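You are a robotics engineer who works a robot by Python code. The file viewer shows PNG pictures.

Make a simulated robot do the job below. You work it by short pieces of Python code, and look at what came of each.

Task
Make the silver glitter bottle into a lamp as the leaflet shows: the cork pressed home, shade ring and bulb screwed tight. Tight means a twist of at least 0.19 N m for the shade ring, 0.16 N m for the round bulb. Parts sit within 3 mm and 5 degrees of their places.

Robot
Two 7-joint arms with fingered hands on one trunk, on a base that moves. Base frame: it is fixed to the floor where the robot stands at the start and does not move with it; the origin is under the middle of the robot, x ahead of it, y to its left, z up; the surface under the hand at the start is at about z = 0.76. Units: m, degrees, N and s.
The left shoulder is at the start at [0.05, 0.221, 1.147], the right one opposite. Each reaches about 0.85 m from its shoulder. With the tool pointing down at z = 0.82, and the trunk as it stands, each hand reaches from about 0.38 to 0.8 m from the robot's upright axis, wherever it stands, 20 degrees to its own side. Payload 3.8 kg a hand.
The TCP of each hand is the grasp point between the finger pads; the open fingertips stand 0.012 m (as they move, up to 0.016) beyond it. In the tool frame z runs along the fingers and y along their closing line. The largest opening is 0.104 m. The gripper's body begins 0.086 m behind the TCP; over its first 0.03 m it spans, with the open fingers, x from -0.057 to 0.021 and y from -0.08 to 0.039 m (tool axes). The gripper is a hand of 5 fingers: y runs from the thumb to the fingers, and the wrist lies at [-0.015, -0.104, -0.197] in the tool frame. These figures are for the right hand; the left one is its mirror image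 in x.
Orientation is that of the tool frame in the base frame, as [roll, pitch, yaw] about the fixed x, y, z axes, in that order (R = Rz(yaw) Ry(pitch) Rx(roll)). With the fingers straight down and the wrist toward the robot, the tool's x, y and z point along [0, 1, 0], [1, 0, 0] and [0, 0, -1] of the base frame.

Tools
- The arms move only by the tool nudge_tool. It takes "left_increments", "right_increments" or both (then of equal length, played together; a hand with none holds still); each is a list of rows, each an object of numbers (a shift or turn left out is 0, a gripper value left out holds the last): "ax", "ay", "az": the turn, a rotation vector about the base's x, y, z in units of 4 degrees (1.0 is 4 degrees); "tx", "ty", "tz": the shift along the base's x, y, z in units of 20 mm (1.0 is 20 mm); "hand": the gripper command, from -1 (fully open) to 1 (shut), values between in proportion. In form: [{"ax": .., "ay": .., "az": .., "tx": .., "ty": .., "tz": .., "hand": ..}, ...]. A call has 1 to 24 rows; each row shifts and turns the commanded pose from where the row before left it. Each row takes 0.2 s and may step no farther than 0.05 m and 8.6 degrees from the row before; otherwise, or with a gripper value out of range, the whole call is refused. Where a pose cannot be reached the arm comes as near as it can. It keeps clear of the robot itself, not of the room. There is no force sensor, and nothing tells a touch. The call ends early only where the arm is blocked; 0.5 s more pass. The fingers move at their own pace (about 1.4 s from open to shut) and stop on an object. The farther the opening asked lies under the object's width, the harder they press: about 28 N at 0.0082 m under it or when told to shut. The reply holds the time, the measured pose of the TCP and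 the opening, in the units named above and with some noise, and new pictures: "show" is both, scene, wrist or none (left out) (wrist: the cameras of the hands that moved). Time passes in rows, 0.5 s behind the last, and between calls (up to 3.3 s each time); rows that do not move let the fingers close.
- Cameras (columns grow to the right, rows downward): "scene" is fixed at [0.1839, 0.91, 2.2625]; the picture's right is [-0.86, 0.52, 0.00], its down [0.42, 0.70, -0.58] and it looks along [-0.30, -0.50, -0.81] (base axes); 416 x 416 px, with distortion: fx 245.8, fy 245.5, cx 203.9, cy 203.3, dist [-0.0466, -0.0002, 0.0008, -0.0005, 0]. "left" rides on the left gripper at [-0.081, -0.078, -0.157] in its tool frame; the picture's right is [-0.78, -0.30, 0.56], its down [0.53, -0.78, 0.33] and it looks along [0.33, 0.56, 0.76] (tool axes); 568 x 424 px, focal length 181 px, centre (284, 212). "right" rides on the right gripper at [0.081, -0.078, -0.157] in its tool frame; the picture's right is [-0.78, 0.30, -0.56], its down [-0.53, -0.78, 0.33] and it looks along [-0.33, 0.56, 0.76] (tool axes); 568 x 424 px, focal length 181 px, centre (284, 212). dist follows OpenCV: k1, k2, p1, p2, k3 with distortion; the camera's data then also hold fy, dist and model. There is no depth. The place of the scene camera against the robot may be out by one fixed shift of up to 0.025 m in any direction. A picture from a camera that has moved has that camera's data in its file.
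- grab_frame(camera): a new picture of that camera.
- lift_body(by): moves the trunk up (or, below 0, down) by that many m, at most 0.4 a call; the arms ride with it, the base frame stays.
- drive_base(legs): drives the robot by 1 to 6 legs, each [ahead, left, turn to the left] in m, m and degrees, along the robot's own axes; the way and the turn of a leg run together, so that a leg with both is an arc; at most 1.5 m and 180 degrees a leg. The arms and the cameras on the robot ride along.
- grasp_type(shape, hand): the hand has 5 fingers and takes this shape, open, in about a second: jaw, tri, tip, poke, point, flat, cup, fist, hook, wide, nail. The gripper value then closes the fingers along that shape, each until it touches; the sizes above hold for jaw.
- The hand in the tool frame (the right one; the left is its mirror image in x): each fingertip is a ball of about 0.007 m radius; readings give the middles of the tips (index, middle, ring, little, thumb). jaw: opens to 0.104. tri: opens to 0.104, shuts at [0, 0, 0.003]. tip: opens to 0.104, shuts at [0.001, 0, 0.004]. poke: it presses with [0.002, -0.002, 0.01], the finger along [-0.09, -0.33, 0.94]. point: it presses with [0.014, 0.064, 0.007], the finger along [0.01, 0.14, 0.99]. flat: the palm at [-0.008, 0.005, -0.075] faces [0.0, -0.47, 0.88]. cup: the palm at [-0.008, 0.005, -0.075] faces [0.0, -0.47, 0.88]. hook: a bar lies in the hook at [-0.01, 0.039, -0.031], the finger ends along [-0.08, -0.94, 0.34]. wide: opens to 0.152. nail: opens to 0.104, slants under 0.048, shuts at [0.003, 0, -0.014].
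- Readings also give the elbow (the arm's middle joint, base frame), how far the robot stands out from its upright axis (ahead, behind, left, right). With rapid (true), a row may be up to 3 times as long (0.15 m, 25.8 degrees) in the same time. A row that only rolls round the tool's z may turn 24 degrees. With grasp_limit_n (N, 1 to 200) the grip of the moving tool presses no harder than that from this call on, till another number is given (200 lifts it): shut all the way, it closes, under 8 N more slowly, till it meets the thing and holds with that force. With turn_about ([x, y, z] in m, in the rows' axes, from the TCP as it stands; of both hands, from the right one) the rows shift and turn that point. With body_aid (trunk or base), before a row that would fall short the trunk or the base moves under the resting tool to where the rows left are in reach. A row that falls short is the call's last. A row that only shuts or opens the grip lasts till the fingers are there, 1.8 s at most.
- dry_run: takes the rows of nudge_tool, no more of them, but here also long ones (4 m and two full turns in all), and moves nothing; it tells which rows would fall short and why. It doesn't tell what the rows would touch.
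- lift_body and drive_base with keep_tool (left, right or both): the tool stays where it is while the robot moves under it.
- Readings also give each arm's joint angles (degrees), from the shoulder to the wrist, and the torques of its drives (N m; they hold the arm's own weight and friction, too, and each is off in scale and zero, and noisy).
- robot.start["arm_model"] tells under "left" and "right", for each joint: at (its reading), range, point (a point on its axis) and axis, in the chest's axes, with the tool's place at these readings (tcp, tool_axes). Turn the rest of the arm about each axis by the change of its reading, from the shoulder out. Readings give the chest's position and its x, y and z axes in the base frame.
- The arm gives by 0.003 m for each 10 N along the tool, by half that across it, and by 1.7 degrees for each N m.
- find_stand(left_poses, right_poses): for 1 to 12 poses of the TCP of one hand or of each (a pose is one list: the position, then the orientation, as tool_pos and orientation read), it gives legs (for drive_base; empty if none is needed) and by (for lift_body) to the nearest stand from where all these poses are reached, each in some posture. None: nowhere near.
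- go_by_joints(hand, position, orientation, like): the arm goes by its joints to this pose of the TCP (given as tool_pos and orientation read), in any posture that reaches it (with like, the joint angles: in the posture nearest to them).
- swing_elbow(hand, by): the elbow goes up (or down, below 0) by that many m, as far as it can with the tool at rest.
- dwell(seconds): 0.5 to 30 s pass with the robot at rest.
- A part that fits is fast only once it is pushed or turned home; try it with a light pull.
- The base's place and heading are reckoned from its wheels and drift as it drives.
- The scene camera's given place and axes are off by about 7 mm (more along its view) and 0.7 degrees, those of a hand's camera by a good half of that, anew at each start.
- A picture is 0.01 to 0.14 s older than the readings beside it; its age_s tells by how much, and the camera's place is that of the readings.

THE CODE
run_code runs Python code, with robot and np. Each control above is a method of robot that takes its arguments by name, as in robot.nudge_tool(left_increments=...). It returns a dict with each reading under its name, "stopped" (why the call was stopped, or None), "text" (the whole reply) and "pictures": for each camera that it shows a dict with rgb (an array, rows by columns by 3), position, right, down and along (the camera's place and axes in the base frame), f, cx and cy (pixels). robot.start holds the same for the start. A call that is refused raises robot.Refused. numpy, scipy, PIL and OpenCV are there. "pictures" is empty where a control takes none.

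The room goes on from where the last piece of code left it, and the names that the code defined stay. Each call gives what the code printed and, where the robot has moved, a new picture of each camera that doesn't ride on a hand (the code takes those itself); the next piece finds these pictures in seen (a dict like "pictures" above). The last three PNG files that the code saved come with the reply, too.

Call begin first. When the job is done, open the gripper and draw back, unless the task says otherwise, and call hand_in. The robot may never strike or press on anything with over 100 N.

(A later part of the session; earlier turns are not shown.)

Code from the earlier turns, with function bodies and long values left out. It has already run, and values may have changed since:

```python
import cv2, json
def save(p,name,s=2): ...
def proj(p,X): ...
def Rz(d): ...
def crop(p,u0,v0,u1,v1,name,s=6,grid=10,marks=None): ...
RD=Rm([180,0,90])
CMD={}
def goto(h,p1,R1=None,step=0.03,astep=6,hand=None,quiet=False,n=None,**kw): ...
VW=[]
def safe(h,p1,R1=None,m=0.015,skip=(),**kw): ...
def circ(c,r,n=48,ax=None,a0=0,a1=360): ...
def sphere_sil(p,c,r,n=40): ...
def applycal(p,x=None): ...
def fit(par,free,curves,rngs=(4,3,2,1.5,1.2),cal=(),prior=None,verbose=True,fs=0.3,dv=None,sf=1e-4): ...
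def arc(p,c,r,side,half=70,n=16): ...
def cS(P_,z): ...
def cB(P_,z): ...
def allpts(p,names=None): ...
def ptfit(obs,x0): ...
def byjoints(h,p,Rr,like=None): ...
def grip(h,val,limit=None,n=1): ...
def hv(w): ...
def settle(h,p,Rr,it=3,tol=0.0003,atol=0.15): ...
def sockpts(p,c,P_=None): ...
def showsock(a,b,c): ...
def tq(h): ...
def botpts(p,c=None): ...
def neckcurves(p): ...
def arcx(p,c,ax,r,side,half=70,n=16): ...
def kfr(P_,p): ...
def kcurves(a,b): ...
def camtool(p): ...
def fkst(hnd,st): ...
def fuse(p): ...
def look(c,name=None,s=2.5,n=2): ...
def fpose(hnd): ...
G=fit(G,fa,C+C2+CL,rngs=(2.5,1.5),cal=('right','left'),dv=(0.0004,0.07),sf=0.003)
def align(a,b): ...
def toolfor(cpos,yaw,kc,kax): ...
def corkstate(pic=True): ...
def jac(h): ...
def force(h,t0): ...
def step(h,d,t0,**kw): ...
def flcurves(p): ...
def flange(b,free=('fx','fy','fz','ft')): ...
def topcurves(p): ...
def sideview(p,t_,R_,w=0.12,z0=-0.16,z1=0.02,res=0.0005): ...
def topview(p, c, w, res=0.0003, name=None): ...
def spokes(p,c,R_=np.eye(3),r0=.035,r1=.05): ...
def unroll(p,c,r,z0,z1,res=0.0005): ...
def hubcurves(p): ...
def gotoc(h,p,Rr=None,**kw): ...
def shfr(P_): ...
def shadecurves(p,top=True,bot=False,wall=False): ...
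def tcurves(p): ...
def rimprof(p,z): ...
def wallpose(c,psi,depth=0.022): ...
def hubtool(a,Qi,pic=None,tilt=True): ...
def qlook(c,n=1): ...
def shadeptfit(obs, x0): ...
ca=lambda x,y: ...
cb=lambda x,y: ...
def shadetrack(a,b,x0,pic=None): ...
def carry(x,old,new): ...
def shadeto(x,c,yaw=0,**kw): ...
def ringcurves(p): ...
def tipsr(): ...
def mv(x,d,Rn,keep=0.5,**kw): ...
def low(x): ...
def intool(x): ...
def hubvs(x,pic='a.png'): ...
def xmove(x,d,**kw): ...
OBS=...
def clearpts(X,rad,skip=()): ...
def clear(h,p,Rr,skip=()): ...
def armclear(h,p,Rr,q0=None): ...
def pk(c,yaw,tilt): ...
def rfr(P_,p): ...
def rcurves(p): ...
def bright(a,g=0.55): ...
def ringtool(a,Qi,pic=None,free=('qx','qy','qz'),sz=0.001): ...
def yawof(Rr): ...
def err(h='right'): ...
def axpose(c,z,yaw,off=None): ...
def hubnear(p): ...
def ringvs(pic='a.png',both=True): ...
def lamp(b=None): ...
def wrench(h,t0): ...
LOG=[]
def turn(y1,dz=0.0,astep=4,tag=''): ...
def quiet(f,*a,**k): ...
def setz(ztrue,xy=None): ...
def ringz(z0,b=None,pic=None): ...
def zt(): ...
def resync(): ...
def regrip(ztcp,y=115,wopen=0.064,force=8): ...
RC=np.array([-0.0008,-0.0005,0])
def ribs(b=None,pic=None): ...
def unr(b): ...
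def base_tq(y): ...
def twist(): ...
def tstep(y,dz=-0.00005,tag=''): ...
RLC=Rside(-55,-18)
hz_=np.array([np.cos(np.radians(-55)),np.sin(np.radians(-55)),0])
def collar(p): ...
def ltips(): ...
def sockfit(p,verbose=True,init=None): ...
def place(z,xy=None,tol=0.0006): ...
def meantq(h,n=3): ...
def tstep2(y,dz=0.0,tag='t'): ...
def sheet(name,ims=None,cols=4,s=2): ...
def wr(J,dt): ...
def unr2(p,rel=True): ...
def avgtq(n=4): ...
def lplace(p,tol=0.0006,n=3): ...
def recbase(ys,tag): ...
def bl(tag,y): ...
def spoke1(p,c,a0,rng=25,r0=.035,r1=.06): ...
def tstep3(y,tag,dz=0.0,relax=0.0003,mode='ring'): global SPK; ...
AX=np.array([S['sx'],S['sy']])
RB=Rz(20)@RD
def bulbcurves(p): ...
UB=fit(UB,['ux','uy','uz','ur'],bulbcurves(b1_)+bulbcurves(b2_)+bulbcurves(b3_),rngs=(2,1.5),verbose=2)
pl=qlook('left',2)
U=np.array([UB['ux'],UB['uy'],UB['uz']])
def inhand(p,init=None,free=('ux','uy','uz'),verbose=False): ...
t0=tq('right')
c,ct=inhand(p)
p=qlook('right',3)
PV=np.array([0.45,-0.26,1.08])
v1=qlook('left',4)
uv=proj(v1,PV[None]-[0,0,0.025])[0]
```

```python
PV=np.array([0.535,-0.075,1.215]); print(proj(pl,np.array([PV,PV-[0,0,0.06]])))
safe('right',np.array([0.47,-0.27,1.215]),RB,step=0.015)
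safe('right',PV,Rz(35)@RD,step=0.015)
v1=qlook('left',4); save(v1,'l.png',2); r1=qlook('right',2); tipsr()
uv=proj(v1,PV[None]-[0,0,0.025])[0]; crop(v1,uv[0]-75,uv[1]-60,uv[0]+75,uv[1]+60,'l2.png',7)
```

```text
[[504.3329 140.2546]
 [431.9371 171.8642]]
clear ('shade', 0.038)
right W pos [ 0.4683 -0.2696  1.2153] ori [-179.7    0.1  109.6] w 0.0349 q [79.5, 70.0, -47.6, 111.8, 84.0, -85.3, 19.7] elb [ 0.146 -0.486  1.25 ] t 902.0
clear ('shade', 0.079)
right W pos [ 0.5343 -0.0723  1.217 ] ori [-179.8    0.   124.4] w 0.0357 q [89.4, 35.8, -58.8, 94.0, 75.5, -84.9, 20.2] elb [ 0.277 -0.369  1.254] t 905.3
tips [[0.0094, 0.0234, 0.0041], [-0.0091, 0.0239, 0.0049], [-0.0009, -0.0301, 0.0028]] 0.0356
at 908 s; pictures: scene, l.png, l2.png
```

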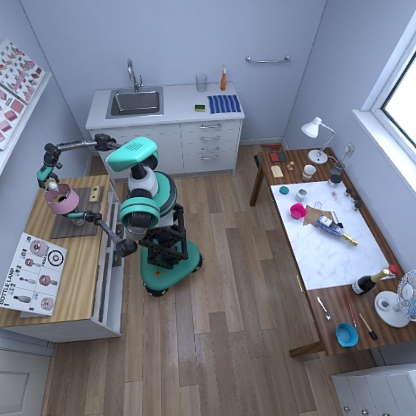

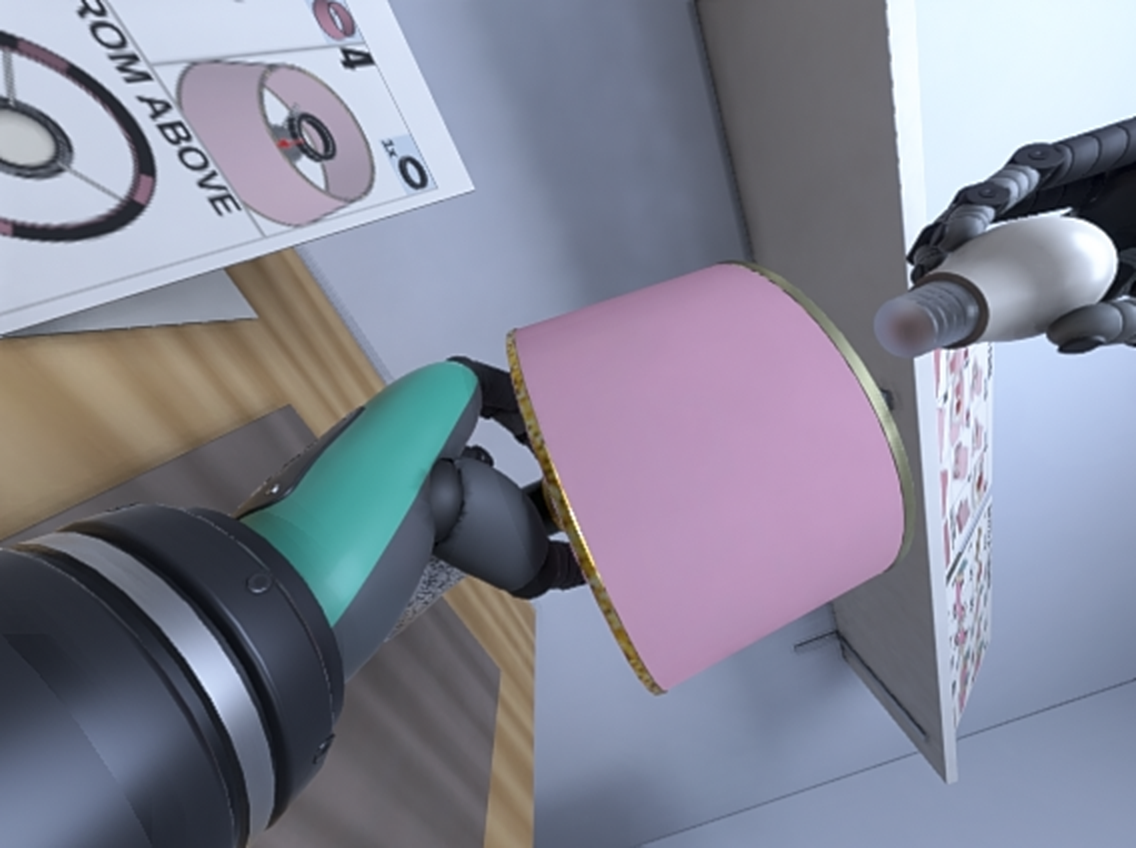

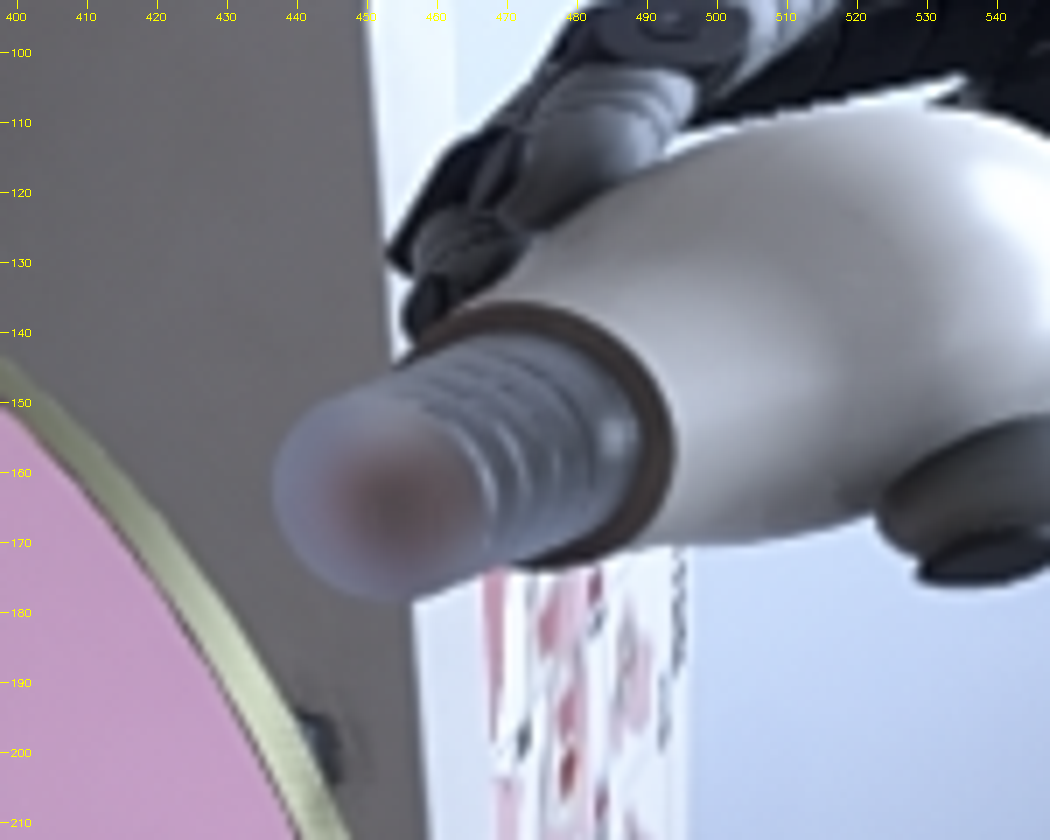

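```python
resync(); quiet(turn,115,astep=5); LOG.pop(); v2=qlook('left',3); r2=qlook('right',2); tipsr()
def baxis(P_,p):
    t_,R_=p['rt']; c=t_+R_@np.array([P_['cx'],P_['cy'],P_['cz']]); a=R_@np.array([P_['ax'],P_['ay'],1.]); a/=np.linalg.norm(a); return c,a
def ring3(p,c,a,r,a0=0,a1=360,n=24):
    d=p['position']-c; e1=d-a*(d@a); e1/=np.linalg.norm(e1); e2=np.cross(a,e1); an=np.radians(np.linspace(a0,a1,n))
    return c+r*(np.cos(an)[:,None]*e1+np.sin(an)[:,None]*e2)
def bside(P_,p,sg,n=8):
    c,a=baxis(P_,p); d=p['position']-c; e1=d-a*(d@a); D=np.linalg.norm(e1); e1/=D; e2=np.cross(a,e1); r=P_['r2']
    return c+np.linspace(P_['L1']+0.011,P_['L2']-0.002,n)[:,None]*a+r*(r/D*e1+sg*np.sqrt(1-r*r/D/D)*e2)
def bcurves(p):
    if p['cam']=='left':
        return [('sh',p,lambda P_,p:ring3(p,baxis(P_,p)[0]+P_['L1']*baxis(P_,p)[1],baxis(P_,p)[1],P_['r1'],-100,100),0,False),
                ('end',p,lambda P_,p:ring3(p,baxis(P_,p)[0]+P_['L2']*baxis(P_,p)[1],baxis(P_,p)[1],P_['r2'],95,265),0,False),
                ('s+',p,lambda P_,p:bside(P_,p,1),0,False),('s-',p,lambda P_,p:bside(P_,p,-1),0,False),
                ('sph',p,lambda P_,p:sphtop(P_,p),0,False)]
    return [('sph',p,lambda P_,p:sphere_sil(p,baxis(P_,p)[0],0.0233),0,True)]
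def sphtop(P_,p):
    c,a=baxis(P_,p); X=sphere_sil(p,c,0.0233,n=60); k=np.argmin((X-c)@a); return np.roll(X,-k+14,0)[:29]
def showb(P_,p,name,s=7,w=80,h=60):
    uv=proj(p,(baxis(P_,p)[0]+0.02*baxis(P_,p)[1])[None])[0]
    crop(p,uv[0]-w,uv[1]-h,min(uv[0]+w,568),uv[1]+h,name,s,marks=np.vstack([proj(p,c[2](P_,p)) for c in bcurves(p)]))
BP=dict(cx=-0.0005,cy=-0.0022,cz=0.0025,ax=0.,ay=0.03,L1=0.027,r1=0.016,L2=0.050,r2=0.013)
showb(BP,v1,'a.png'); showb(BP,v2,'b.png')
```

```text
tips [[0.0094, 0.0234, 0.0041], [-0.0087, 0.0231, 0.0034], [-0.0001, -0.0301, 0.0034]] 0.0354
at 915 s; pictures: scene, a.png, b.png
```

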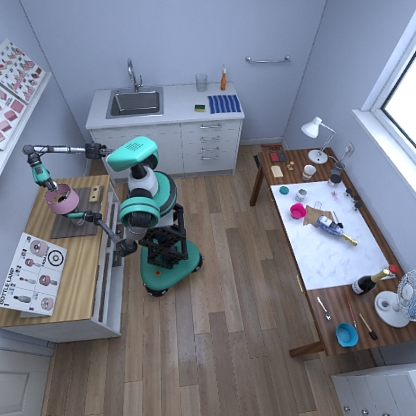

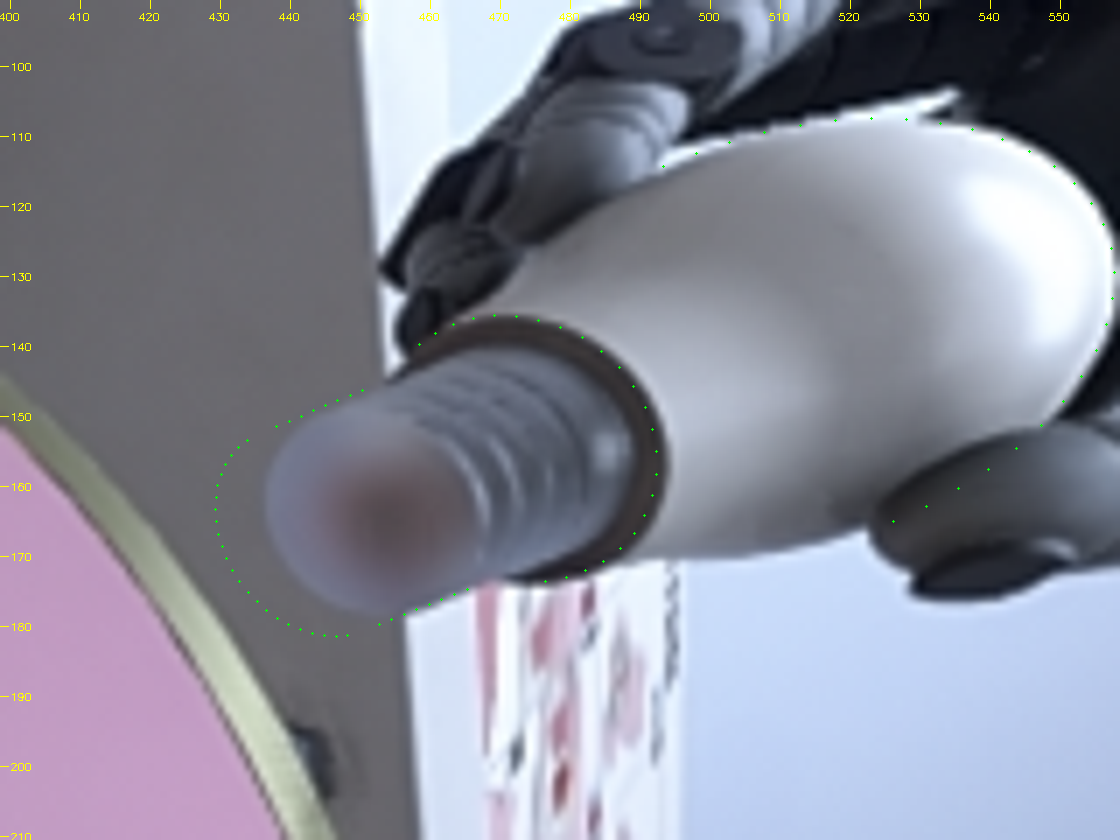

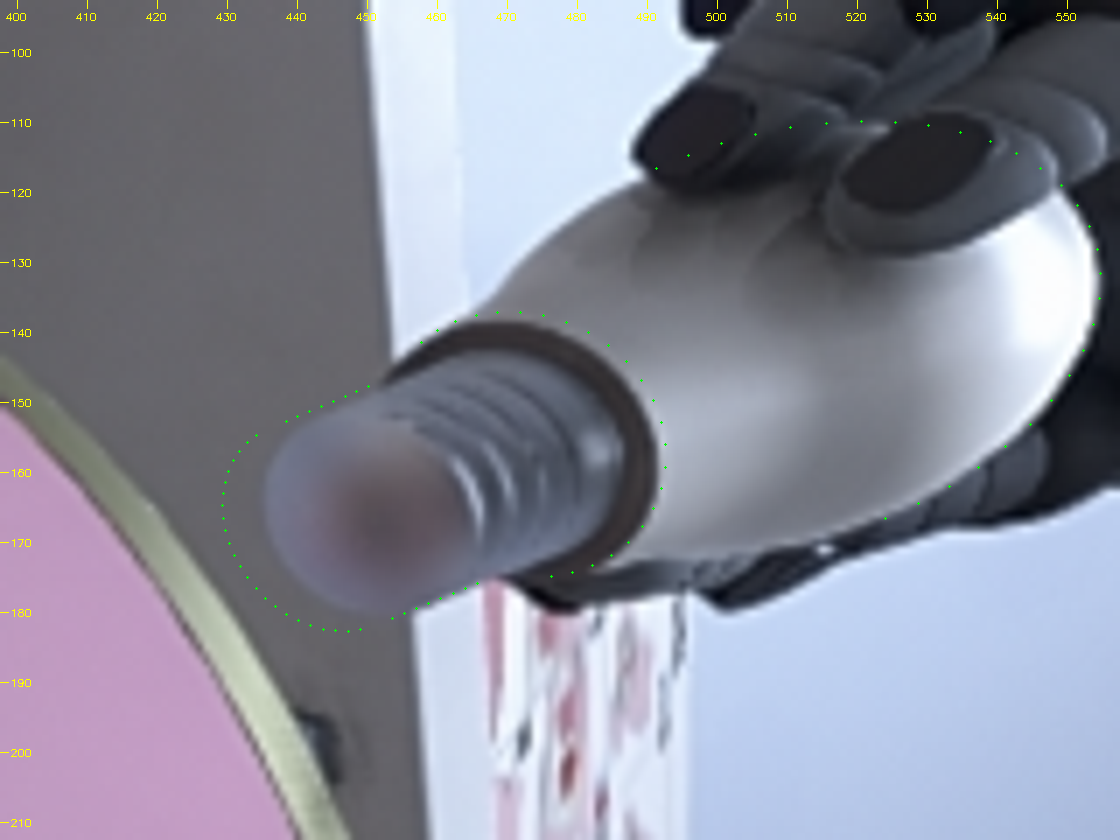

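```python
BP.update(L2=0.0445,r2=0.0125)
cv=bcurves(v1)+bcurves(v2)+bcurves(r1)+bcurves(r2)
BP=fit(BP,list(BP),cv,rngs=(3,2,1.5,1.2),verbose=2,dv=(0.0007,0.1,[v1['id'],v2['id']]))
showb(BP,v1,'a.png'); showb(BP,v2,'b.png')
p=r2; c,a=baxis(BP,p)
crop(bright(p,0.7),235,210,315,290,'r.png',11,marks=np.vstack([proj(p,sphere_sil(p,c,.0233)),proj(p,ring3(p,c+a*BP['L1'],a,BP['r1'],-80,80)),proj(p,ring3(p,c+a*BP['L2'],a,BP['r2'],-80,80))]))
```

```text
sh/231 n23 0.07 +0.06 | end/231 n23 0.20 -0.00 | s+/231 n8 0.13 +0.13 | s-/231 n8 0.05 +0.01 | sph/231 n26 0.27 -0.06 | sh/233 n23 0.10 -0.08 | end/233 n22 0.20 -0.16 | s+/233 n8 0.14 +0.14 | s-/233 n8 0.06 +0.03 | sph/233 n22 0.11 -0.01 | sph/232 n25 0.29 +0.25 | sph/234 n20 0.19 -0.07
all med 0.134 {'cx': -0.0012, 'cy': -0.0021, 'cz': 0.0015, 'ax': 0.0056, 'ay': 0.006, 'L1': 0.0278, 'r1': 0.0163, 'L2': 0.0451, 'r2': 0.0127} {}
dv 231 [ 0.2 -0.4  0.1] [0.02 0.   0.  ]
dv 233 [-0.2  0.7  0.2] [-0.05 -0.   -0.  ]
at 915 s; pictures: a.png, b.png, r.png
```

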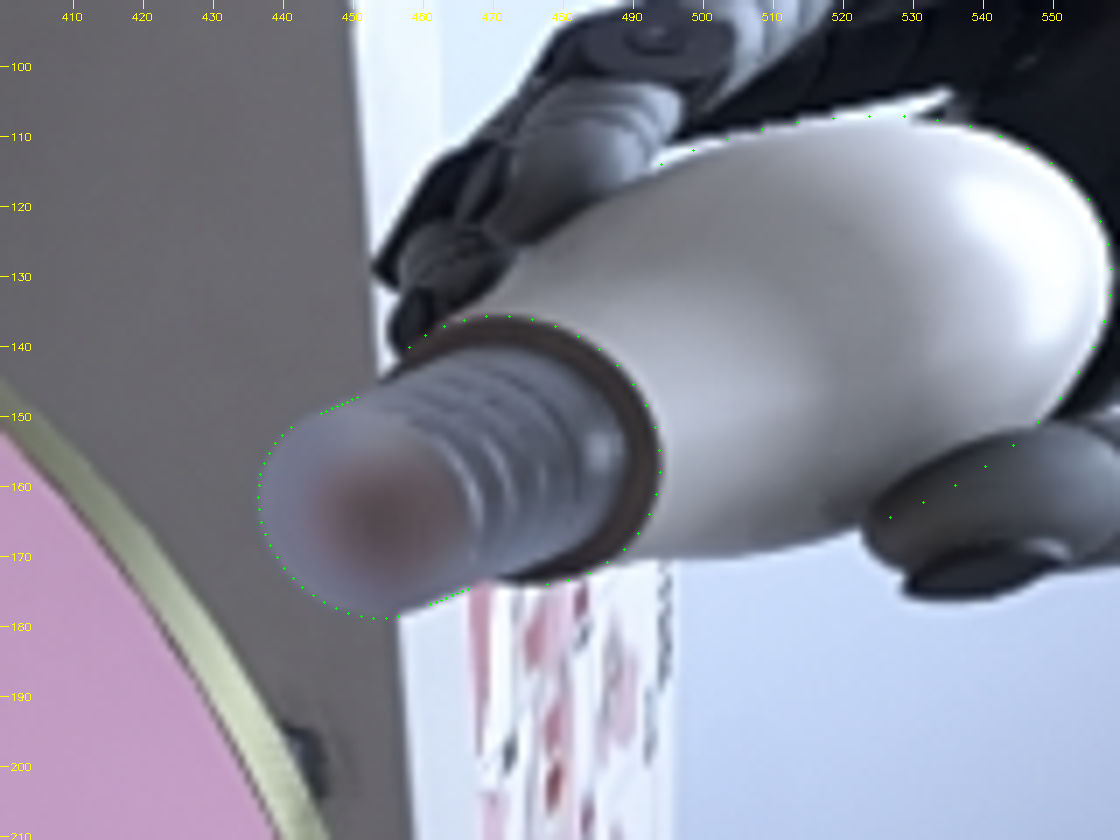

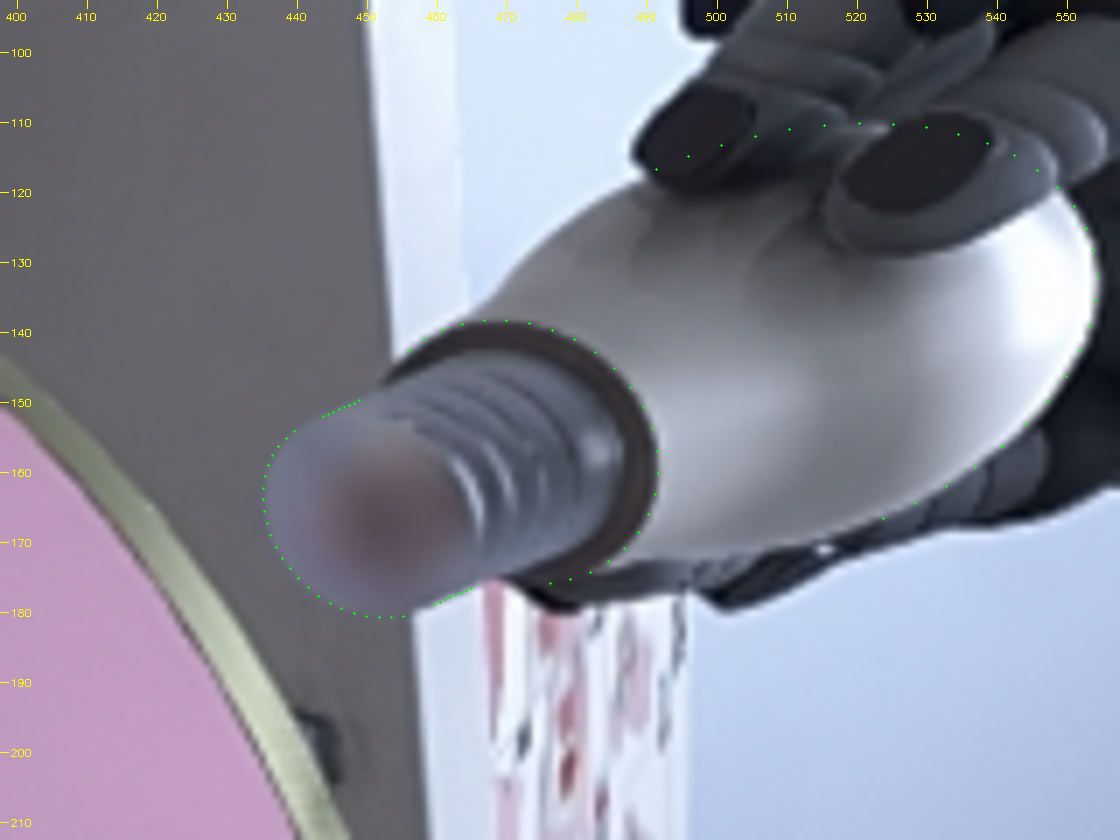

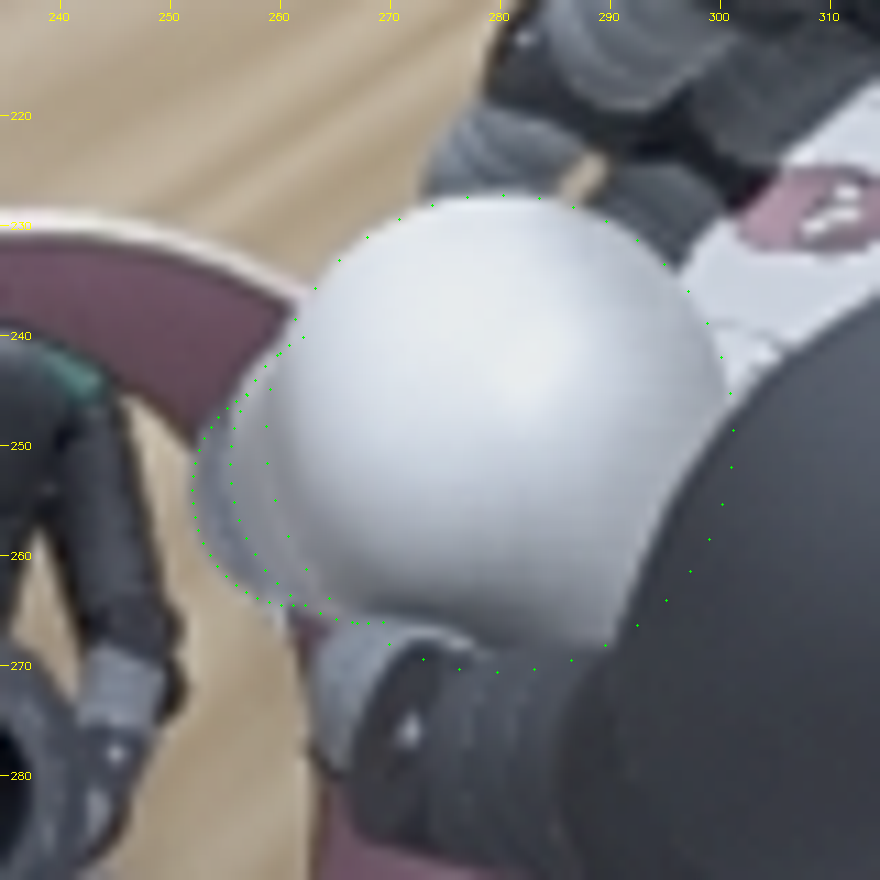

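```python
RC0=RC.copy(); RC=np.array([-0.001,-0.0019,0.])
place(1.19,AX); pr=qlook('right',3); S=sockfit(pr); AX=np.array([S['sx'],S['sy']]); A0=np.r_[AX,0]
lplace(A0+[0,0,1.0128]-0.0048*hz_+0.001*RLC[:,1]); ltips()
tl0=tq('left')
for f in (4,10):
    quiet(grip,'left',1,limit=f,n=3); print(f,end=''); ltips(); print(force('left',tl0).round(1))
place(1.15,AX); pr=qlook('right',3); S=sockfit(pr); 
c,a=baxis(BP,pr)
crop(bright(pr,0.7),215,205,315,295,'r.png',10,marks=np.vstack([proj(pr,circ([S['sx'],S['sy'],S['sz']],G['sri'],24)),proj(pr,ring3(pr,c+a*BP['L2'],a,BP['r2'],-80,80))]))
print(c,a); tipsr()
```

```text
all med 0.128 {'sx': 0.5552, 'sy': -0.1001} {}
left at [ 0.5534 -0.096   1.0125] aim [ 0.5533 -0.0955  1.0128]
  z 1.0214 r 0.0334 az 40.6;  z 1.0056 r 0.0326 az 31.9;  z 1.0134 r 0.0318 az -147.7; w 0.0502
4  z 1.0217 r 0.0228 az 41.7;  z 1.0046 r 0.0225 az 29.6;  z 1.0129 r 0.0227 az -146.2; w 0.03
[ 0.  -0.6  0.4]
10  z 1.0221 r 0.0207 az 44.3;  z 1.0046 r 0.0225 az 29.6;  z 1.0142 r 0.0220 az -147.5; w 0.0274
[-0.3 -0.1 -0. ]
all med 0.175 {'sx': 0.556, 'sy': -0.0984} {}
[ 0.5566 -0.0995  1.1478] [-0.0036  0.0037 -1.    ]
tips [[0.0094, 0.0234, 0.0041], [-0.0095, 0.0233, 0.0052], [-0.0003, -0.0297, 0.0026]] 0.036
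at 927 s; pictures: scene, r.png
```

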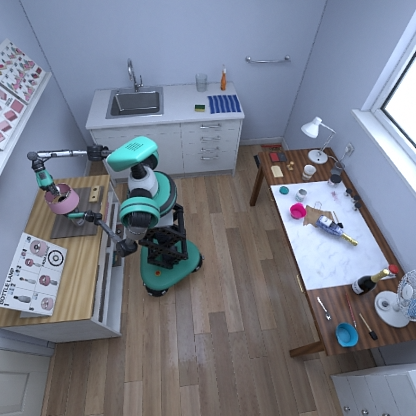

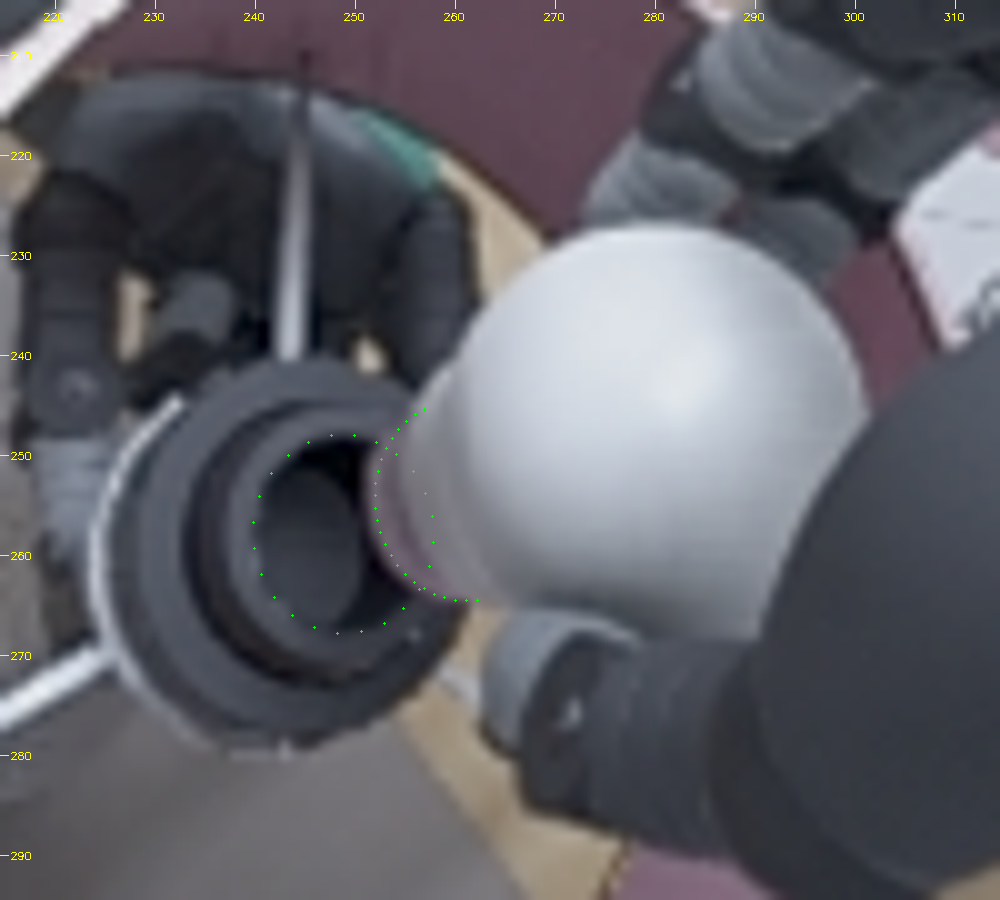

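```python
def rel(p,name=None,half=85):
    t_,R_=p['tool']
    P0=dict(sx=AX[0],sy=AX[1],sz=1.0645)
    S=fit(P0,['sx','sy'],[('sin',p,lambda P_,p:arc(p,[P_['sx'],P_['sy'],P_['sz']],G['sri'],'near',half),0,False)],rngs=(2,1.5,1.2),verbose=False)
    cvs=bcurves(p)+[('end',p,lambda P_,p:ring3(p,baxis(P_,p)[0]+P_['L2']*baxis(P_,p)[1],baxis(P_,p)[1],P_['r2'],-65,65),0,False),
                    ('sh',p,lambda P_,p:ring3(p,baxis(P_,p)[0]+P_['L1']*baxis(P_,p)[1],baxis(P_,p)[1],P_['r1'],-75,75),0,False)]
    B=fit(BP,['cx','cy','ax','ay'],cvs,rngs=(2,1.5,1.2),verbose=False)
    c,a=baxis(B,p); e=c+a*B['L2']
    print('sock %.4f %.4f'%(S['sx'],S['sy']),'end',e.round(4),'d',((e[:2]-[S['sx'],S['sy']])*1e3).round(1),{k:round(B[k],4) for k in('cx','cy','ax','ay')})
    if name: crop(bright(p,0.7),225,210,315,290,name,11,marks=np.vstack([proj(p,arc(p,[S['sx'],S['sy'],S['sz']],G['sri'],'near',half))]+[proj(p,c_[2](B,p)) for c_ in cvs]))
    return S,B,e
S,B,e=rel(pr)
AX=np.array([S['sx'],S['sy']]); A0=np.r_[AX,0]
place(1.124,AX); pr=qlook('right',3); S,B,e=rel(pr,'r.png')
```

```text
sock 0.5563 -0.1028 end [ 0.5553 -0.1003  1.1028] d [-1.   2.5] {'cx': np.float64(-0.0008), 'cy': np.float64(-0.0016), 'ax': np.float64(0.0317), 'ay': np.float64(-0.0137)}
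sock 0.5577 -0.1044 end [ 0.5548 -0.103   1.0773] d [-2.9  1.4] {'cx': np.float64(-0.0009), 'cy': np.float64(-0.0015), 'ax': np.float64(0.0297), 'ay': np.float64(-0.0155)}
at 931 s; pictures: scene, r.png
```

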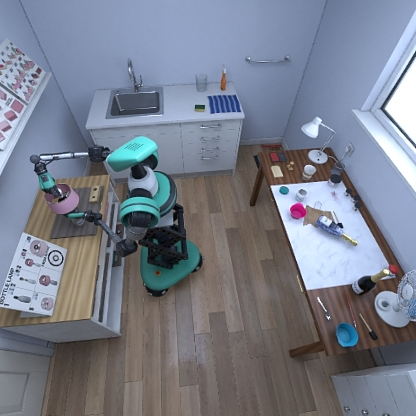

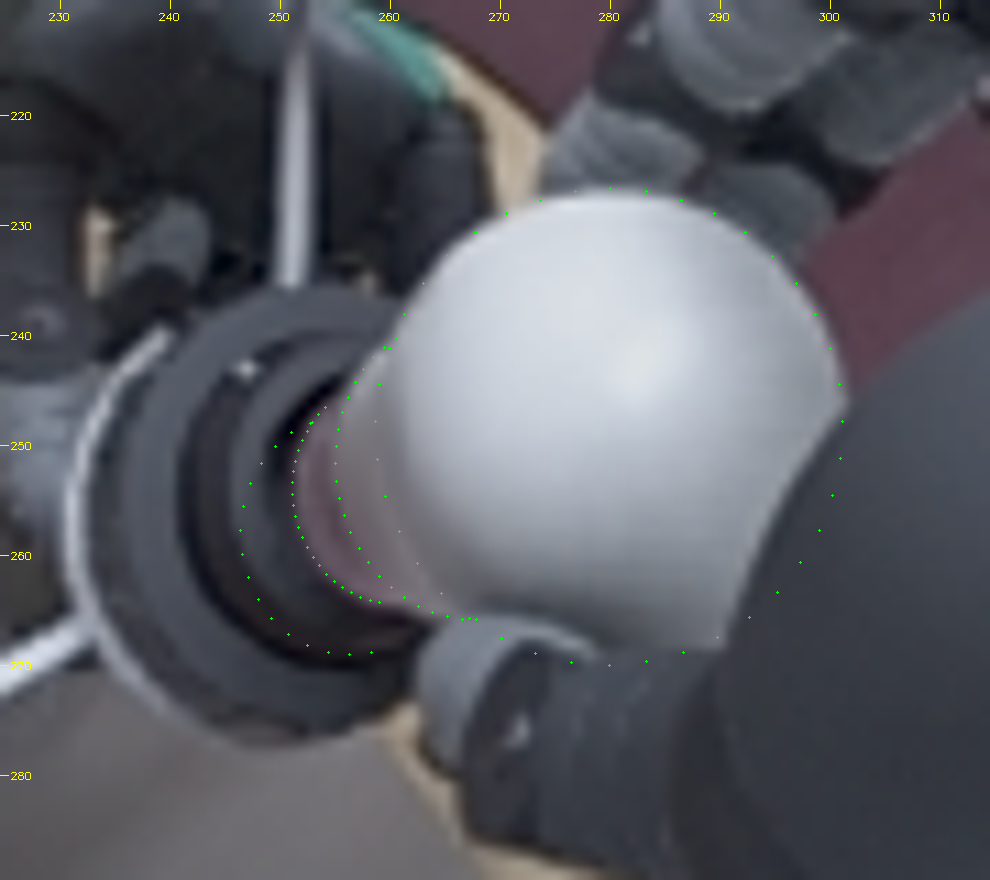

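```python
AX=np.array([0.556,-0.0987]); A0=np.r_[AX,0]
def scurves(p):
    return [('sin',p,lambda P_,p:ring3(p,np.array([P_['sx'],P_['sy'],1.0645]),np.array([0,0,-1.]),G['sri'],-80,80),0,False),
            ('sout',p,lambda P_,p:ring3(p,np.array([P_['sx'],P_['sy'],1.0645]),np.array([0,0,-1.]),G['sro'],-75,75),0,False),
            ('rin',p,lambda P_,p:ring3(p,np.array([P_['sx'],P_['sy'],P_['rz']]),np.array([0,0,-1.]),G['rri'],-75,75),0,False),
            ('hub',p,lambda P_,p:ring3(p,np.array([P_['sx'],P_['sy'],P_['hz']]),np.array([0,0,-1.]),G['hro'],-50,70),0,False)]
SP=dict(sx=AX[0],sy=AX[1],rz=1.053,hz=1.039)
def shows(P_,p,name,extra=()):
    crop(bright(p,0.6),225,215,295,285,name,13,marks=np.vstack([proj(p,c_[2](P_,p)) for c_ in scurves(p)]+list(extra)))
pa=[v for v in VW if v['cam']=='right'][-2]
SPa=fit(SP,['sx','sy','rz','hz'],scurves(pa),rngs=(1.3,1.0,1.0),verbose=2)
SPb=fit(SPa,['sx','sy'],scurves(pr),rngs=(1.3,1.0,1.0),verbose=2)
shows(SPb,pr,'r.png'); 
crop(bright(pa,0.6),215,220,285,290,'r2.png',13,marks=np.vstack([proj(pa,c_[2](SPa,pa)) for c_ in scurves(pa)]))
```

```text
sin/236 n24 0.28 -0.28 | sout/236 n24 0.21 +0.21 | rin/236 n24 0.17 -0.04 | hub/236 n19 0.12 -0.04
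all med 0.194 {'sx': 0.5562, 'sy': -0.0976, 'rz': 1.0501, 'hz': 1.0348} {}
sin/237 n20 0.46 -0.35 | sout/237 n21 0.19 +0.03 | rin/237 n24 0.18 -0.02 | hub/237 n19 0.09 +0.06
all med 0.211 {'sx': 0.5551, 'sy': -0.0977} {}
at 931 s; pictures: r.png, r2.png
```

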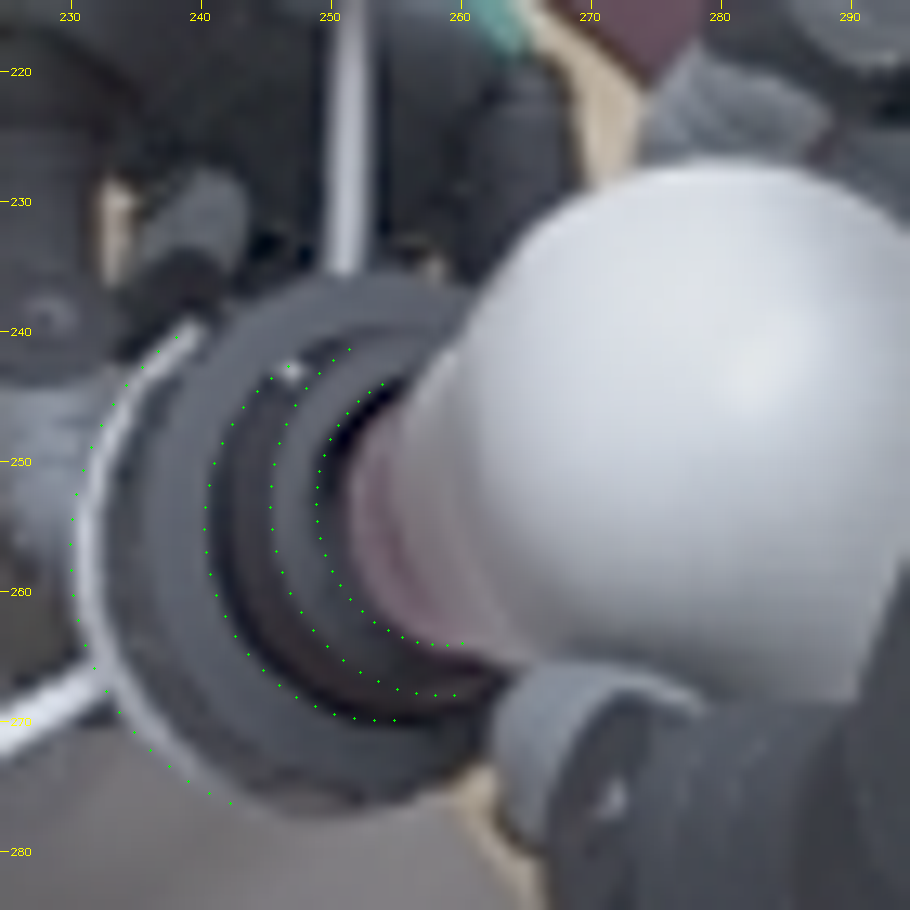

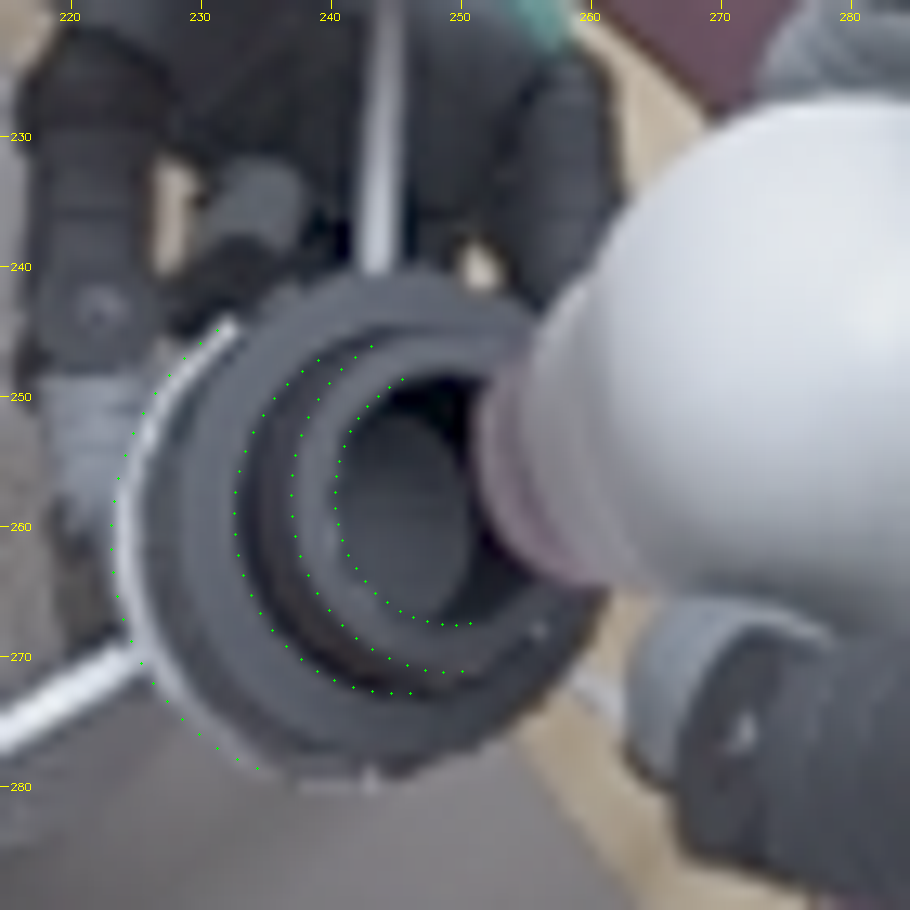

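```python
AX=np.array([0.5555,-0.098]); A0=np.r_[AX,0]
BP.update(ax=0.012,ay=0.0,cx=-0.001,cy=-0.0018); RC=np.array([-0.0005,-0.0018,0])
def rel(p,name=None):
    global SPb
    SPb=fit(dict(SPb,sx=AX[0],sy=AX[1]),['sx','sy'],scurves(p)[1:],rngs=(1.5,1.2,1.0),verbose=0)
    c,a=baxis(BP,p); e=c+a*BP['L2']; d=e[:2]-[SPb['sx'],SPb['sy']]
    print('sock %.4f %.4f'%(SPb['sx'],SPb['sy']),'end',e.round(4),'d',(d*1e3).round(1))
    if name: shows(SPb,p,name,[proj(p,ring3(p,e,a,BP['r2'],-70,70)),proj(p,ring3(p,c+a*BP['L1'],a,BP['r1'],-70,70))])
    return d
place(1.119,AX); pr=qlook('right',3); d=rel(pr,'r.png')
```

```text
sock 0.5555 -0.0981 end [ 0.5556 -0.0982  1.0721] d [ 0.  -0.1]
at 934 s; pictures: scene, r.png
```

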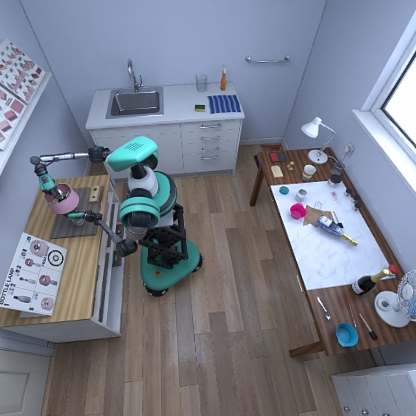

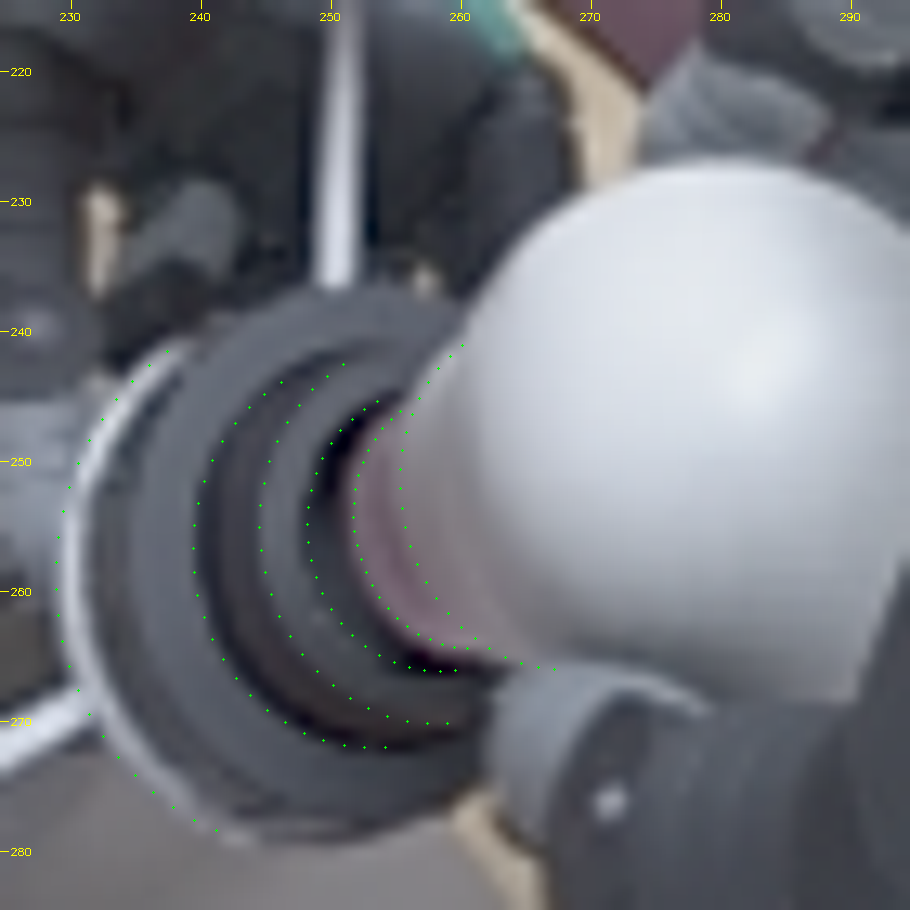

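```python
a_,_=avgtq(2); t0=a_; IM=[]
def bview():
    p=qlook('right',1); 
    c,ct=inhand(p,np.array([BP['cx'],BP['cy'],BP['cz']]),free=('ux','uy'))
    im=bright(p,0.6)['rgb'][215:285,225:305].copy(); im=cv2.resize(im,None,fx=4,fy=4,interpolation=cv2.INTER_CUBIC); cv2.putText(im,'%.4f'%p['tool'][0][2],(2,14),0,.5,(255,255,0),1); IM.append(im)
    return p,ct
for i in range(6):
    e,F=step('right',np.array([0,0,-0.002]),t0); p,ct=bview(); print('   inhand',(ct*1e3).round(1)); 
    if F[2]<-3: break
tipsr(); sheet('s.png',cols=3,s=1.2)
```

```text
cmd z 1.1166 lag [ 0.1 -0.6 -0.2] F [-0.  -0.2  0.3] w 0.0357 [25.24  0.4   6.34  3.47  0.62  0.07 -0.17]
   inhand [-1.2 -1.5  1.5]
cmd z 1.1146 lag [-0.3 -0.6  0.3] F [ 0.1 -0.2 -0. ] w 0.036 [25.29  0.58  5.94  3.83  0.55  0.1  -0.17]
   inhand [-1.4 -1.5  1.5]
cmd z 1.1126 lag [ 0.1 -0.2 -0.9] F [-0.   0.3 -0.6] w 0.0357 [24.54  0.45  6.2   3.54  0.61  0.14 -0.17]
   inhand [-1.3 -1.7  1.5]
cmd z 1.1106 lag [-1.5 -0.8 -0.4] F [ 0.3 -0.2  0.5] w 0.0357 [24.66  1.61  6.63  3.94  0.61  0.16 -0.14]
   inhand [-1.  -1.9  1.5]
cmd z 1.1086 lag [-0.4 -0.7 -0.3] F [ 0.1  0.3 -0.6] w 0.0362 [24.42  0.61  6.25  3.62  0.58  0.17 -0.16]
   inhand [-1.  -1.9  1.5]
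cmd z 1.1066 lag [-0.5 -0.3 -0.1] F [ 0.   0.4 -0.7] w 0.0353 [24.38  0.48  6.24  3.43  0.6   0.16 -0.17]
   inhand [-1.  -2.   1.5]
tips [[0.0094, 0.0234, 0.0041], [-0.0096, 0.0227, 0.0051], [-0.0016, -0.0295, 0.0029]] 0.0353
at 942 s; pictures: scene, s.png
```

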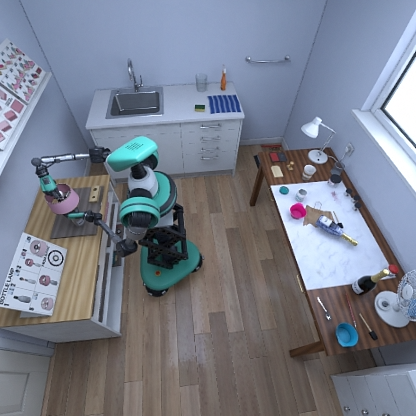

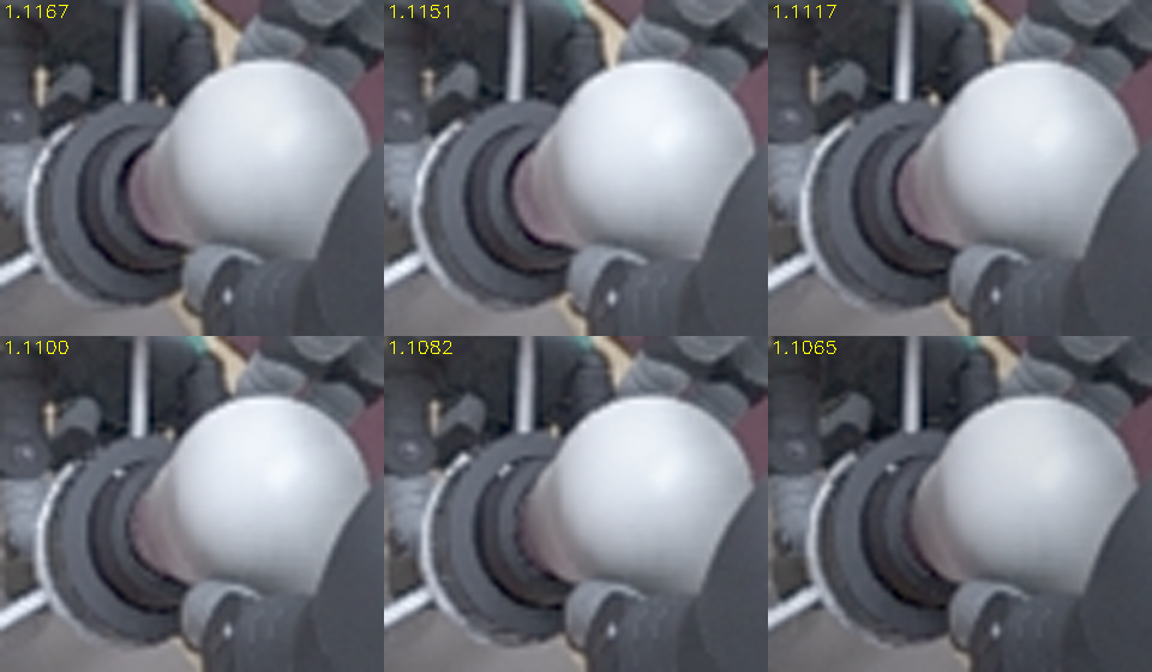

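```python
IM=[]
for i in range(6):
    e,F=step('right',np.array([0,0,-0.0015]),t0); p,ct=bview(); print('   inhand',(ct*1e3).round(1), 'left',force('left',tl0).round(1)); 
    if F[2]<-2.5: break
tipsr(); sheet('s.png',cols=3,s=1.2)
```

```text
cmd z 1.1051 lag [-1.2 -0.3  0.4] F [ 0.4 -0.2  0.4] w 0.0352 [25.44  0.36  6.37  3.47  0.58  0.15 -0.19]
   inhand [-0.8 -2.1  1.5] left [-1.  -0.3 -0.3]
cmd z 1.1036 lag [-0.9 -0.1  1.2] F [ 0.4  0.6 -3.1] w 0.0358 [22.88  0.51  5.83  2.99  0.36  0.23 -0.21]
   inhand [-1.2 -1.2  1.5] left [-1.8  0.2 -0. ]
tips [[0.0094, 0.0234, 0.0041], [-0.0092, 0.0229, 0.0042], [-0.0003, -0.03, 0.003]] 0.0363
at 945 s; pictures: scene, s.png
```

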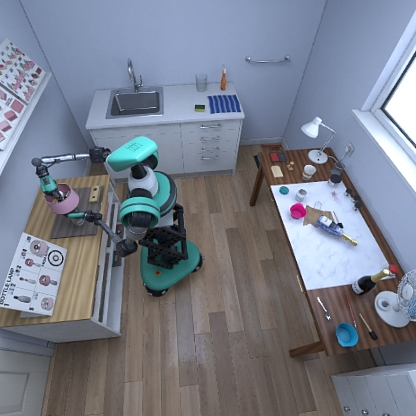

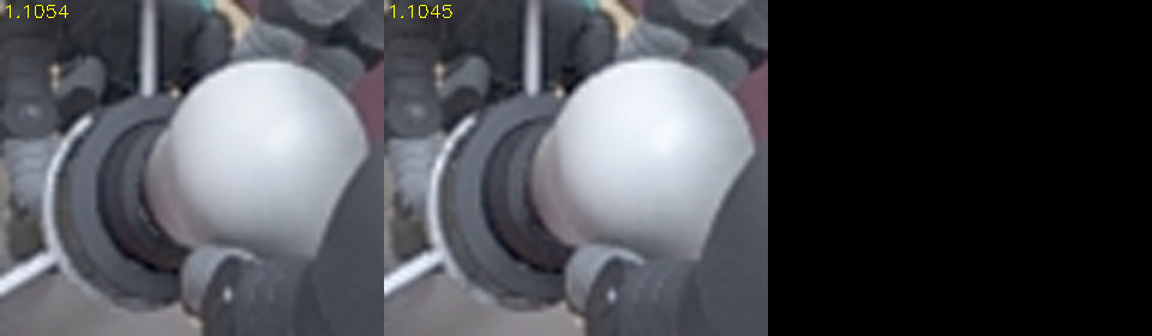

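```python
IM=[]
for y in (95,70,45,20,-5,-25):
    turn(y,dz=-0.00025,astep=4,tag='B1'); p,ct=bview(); print('   inhand',(ct*1e3).round(1), 'left',force('left',tl0).round(1),'spoke',spokes(p,np.r_[AX,1.04],r0=.04,r1=.06))
    if tq('right')[6]>0.1: break
tipsr(); sheet('s.png',cols=3,s=1.2)
```

```text
B1 yaw   95 z 1.1042 cmd 1.1033 xy [-1.3 -0.4] lag [-1.4 -0.2  0.9] dyaw -0.30 t567 [ 0.29  0.45 -0.14] l567 [-1.06  0.58  0.04] w 0.0364
   inhand [-1.3 -1.2  1.5] left [-0.3 -0.   0.4] spoke 18.0
B1 yaw   70 z 1.1039 cmd 1.1031 xy [-1.9 -0.5] lag [-2.1 -0.3  0.8] dyaw -0.30 t567 [ 0.34  0.37 -0.16] l567 [-0.77  0.47 -0.06] w 0.0357
   inhand [-1.2 -1.4  1.5] left [-0.7 -0.5 -0.5] spoke 18.0
B1 yaw   45 z 1.1039 cmd 1.1028 xy [-1.7 -0.6] lag [-1.8 -0.4  1. ] dyaw -0.30 t567 [-0.05  0.55 -0.14] l567 [-0.93  0.54 -0.04] w 0.0356
   inhand [-1.6 -1.5  1.5] left [ 0.5 -0.5 -0.8] spoke 18.5
B1 yaw   20 z 1.1036 cmd 1.1026 xy [-1.  -0.4] lag [-1.2 -0.3  1. ] dyaw -0.60 t567 [-0.53  0.63 -0.14] l567 [-0.83  0.58 -0.1 ] w 0.0355
   inhand [-2.3 -1.4  1.5] left [-0.8  0.5  0.6] spoke 17.5
B1 yaw   -5 z 1.1034 cmd 1.1023 xy [-1.1 -0.1] lag [-1.2  0.1  1.1] dyaw -0.20 t567 [-0.63  0.33 -0.13] l567 [-0.92  0.59 -0.01] w 0.0353
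   inhand [-2.1 -0.6  1.5] left [ 0.4 -0.1  0.6] spoke 14.5
B1 yaw  -25 z 1.1033 cmd 1.1021 xy [-1.  -0.9] lag [-1.2 -0.7  1.3] dyaw -0.50 t567 [-0.71  0.03 -0.12] l567 [-0.79  0.62 -0.08] w 0.0353
   inhand [-0.9 -1.2  1.5] left [0.  0.5 0.2] spoke 15.0
tips [[0.0094, 0.0234, 0.0041], [-0.0084, 0.0239, 0.0048], [0.0001, -0.0303, 0.0026]] 0.0353
at 957 s; pictures: scene, s.png
```

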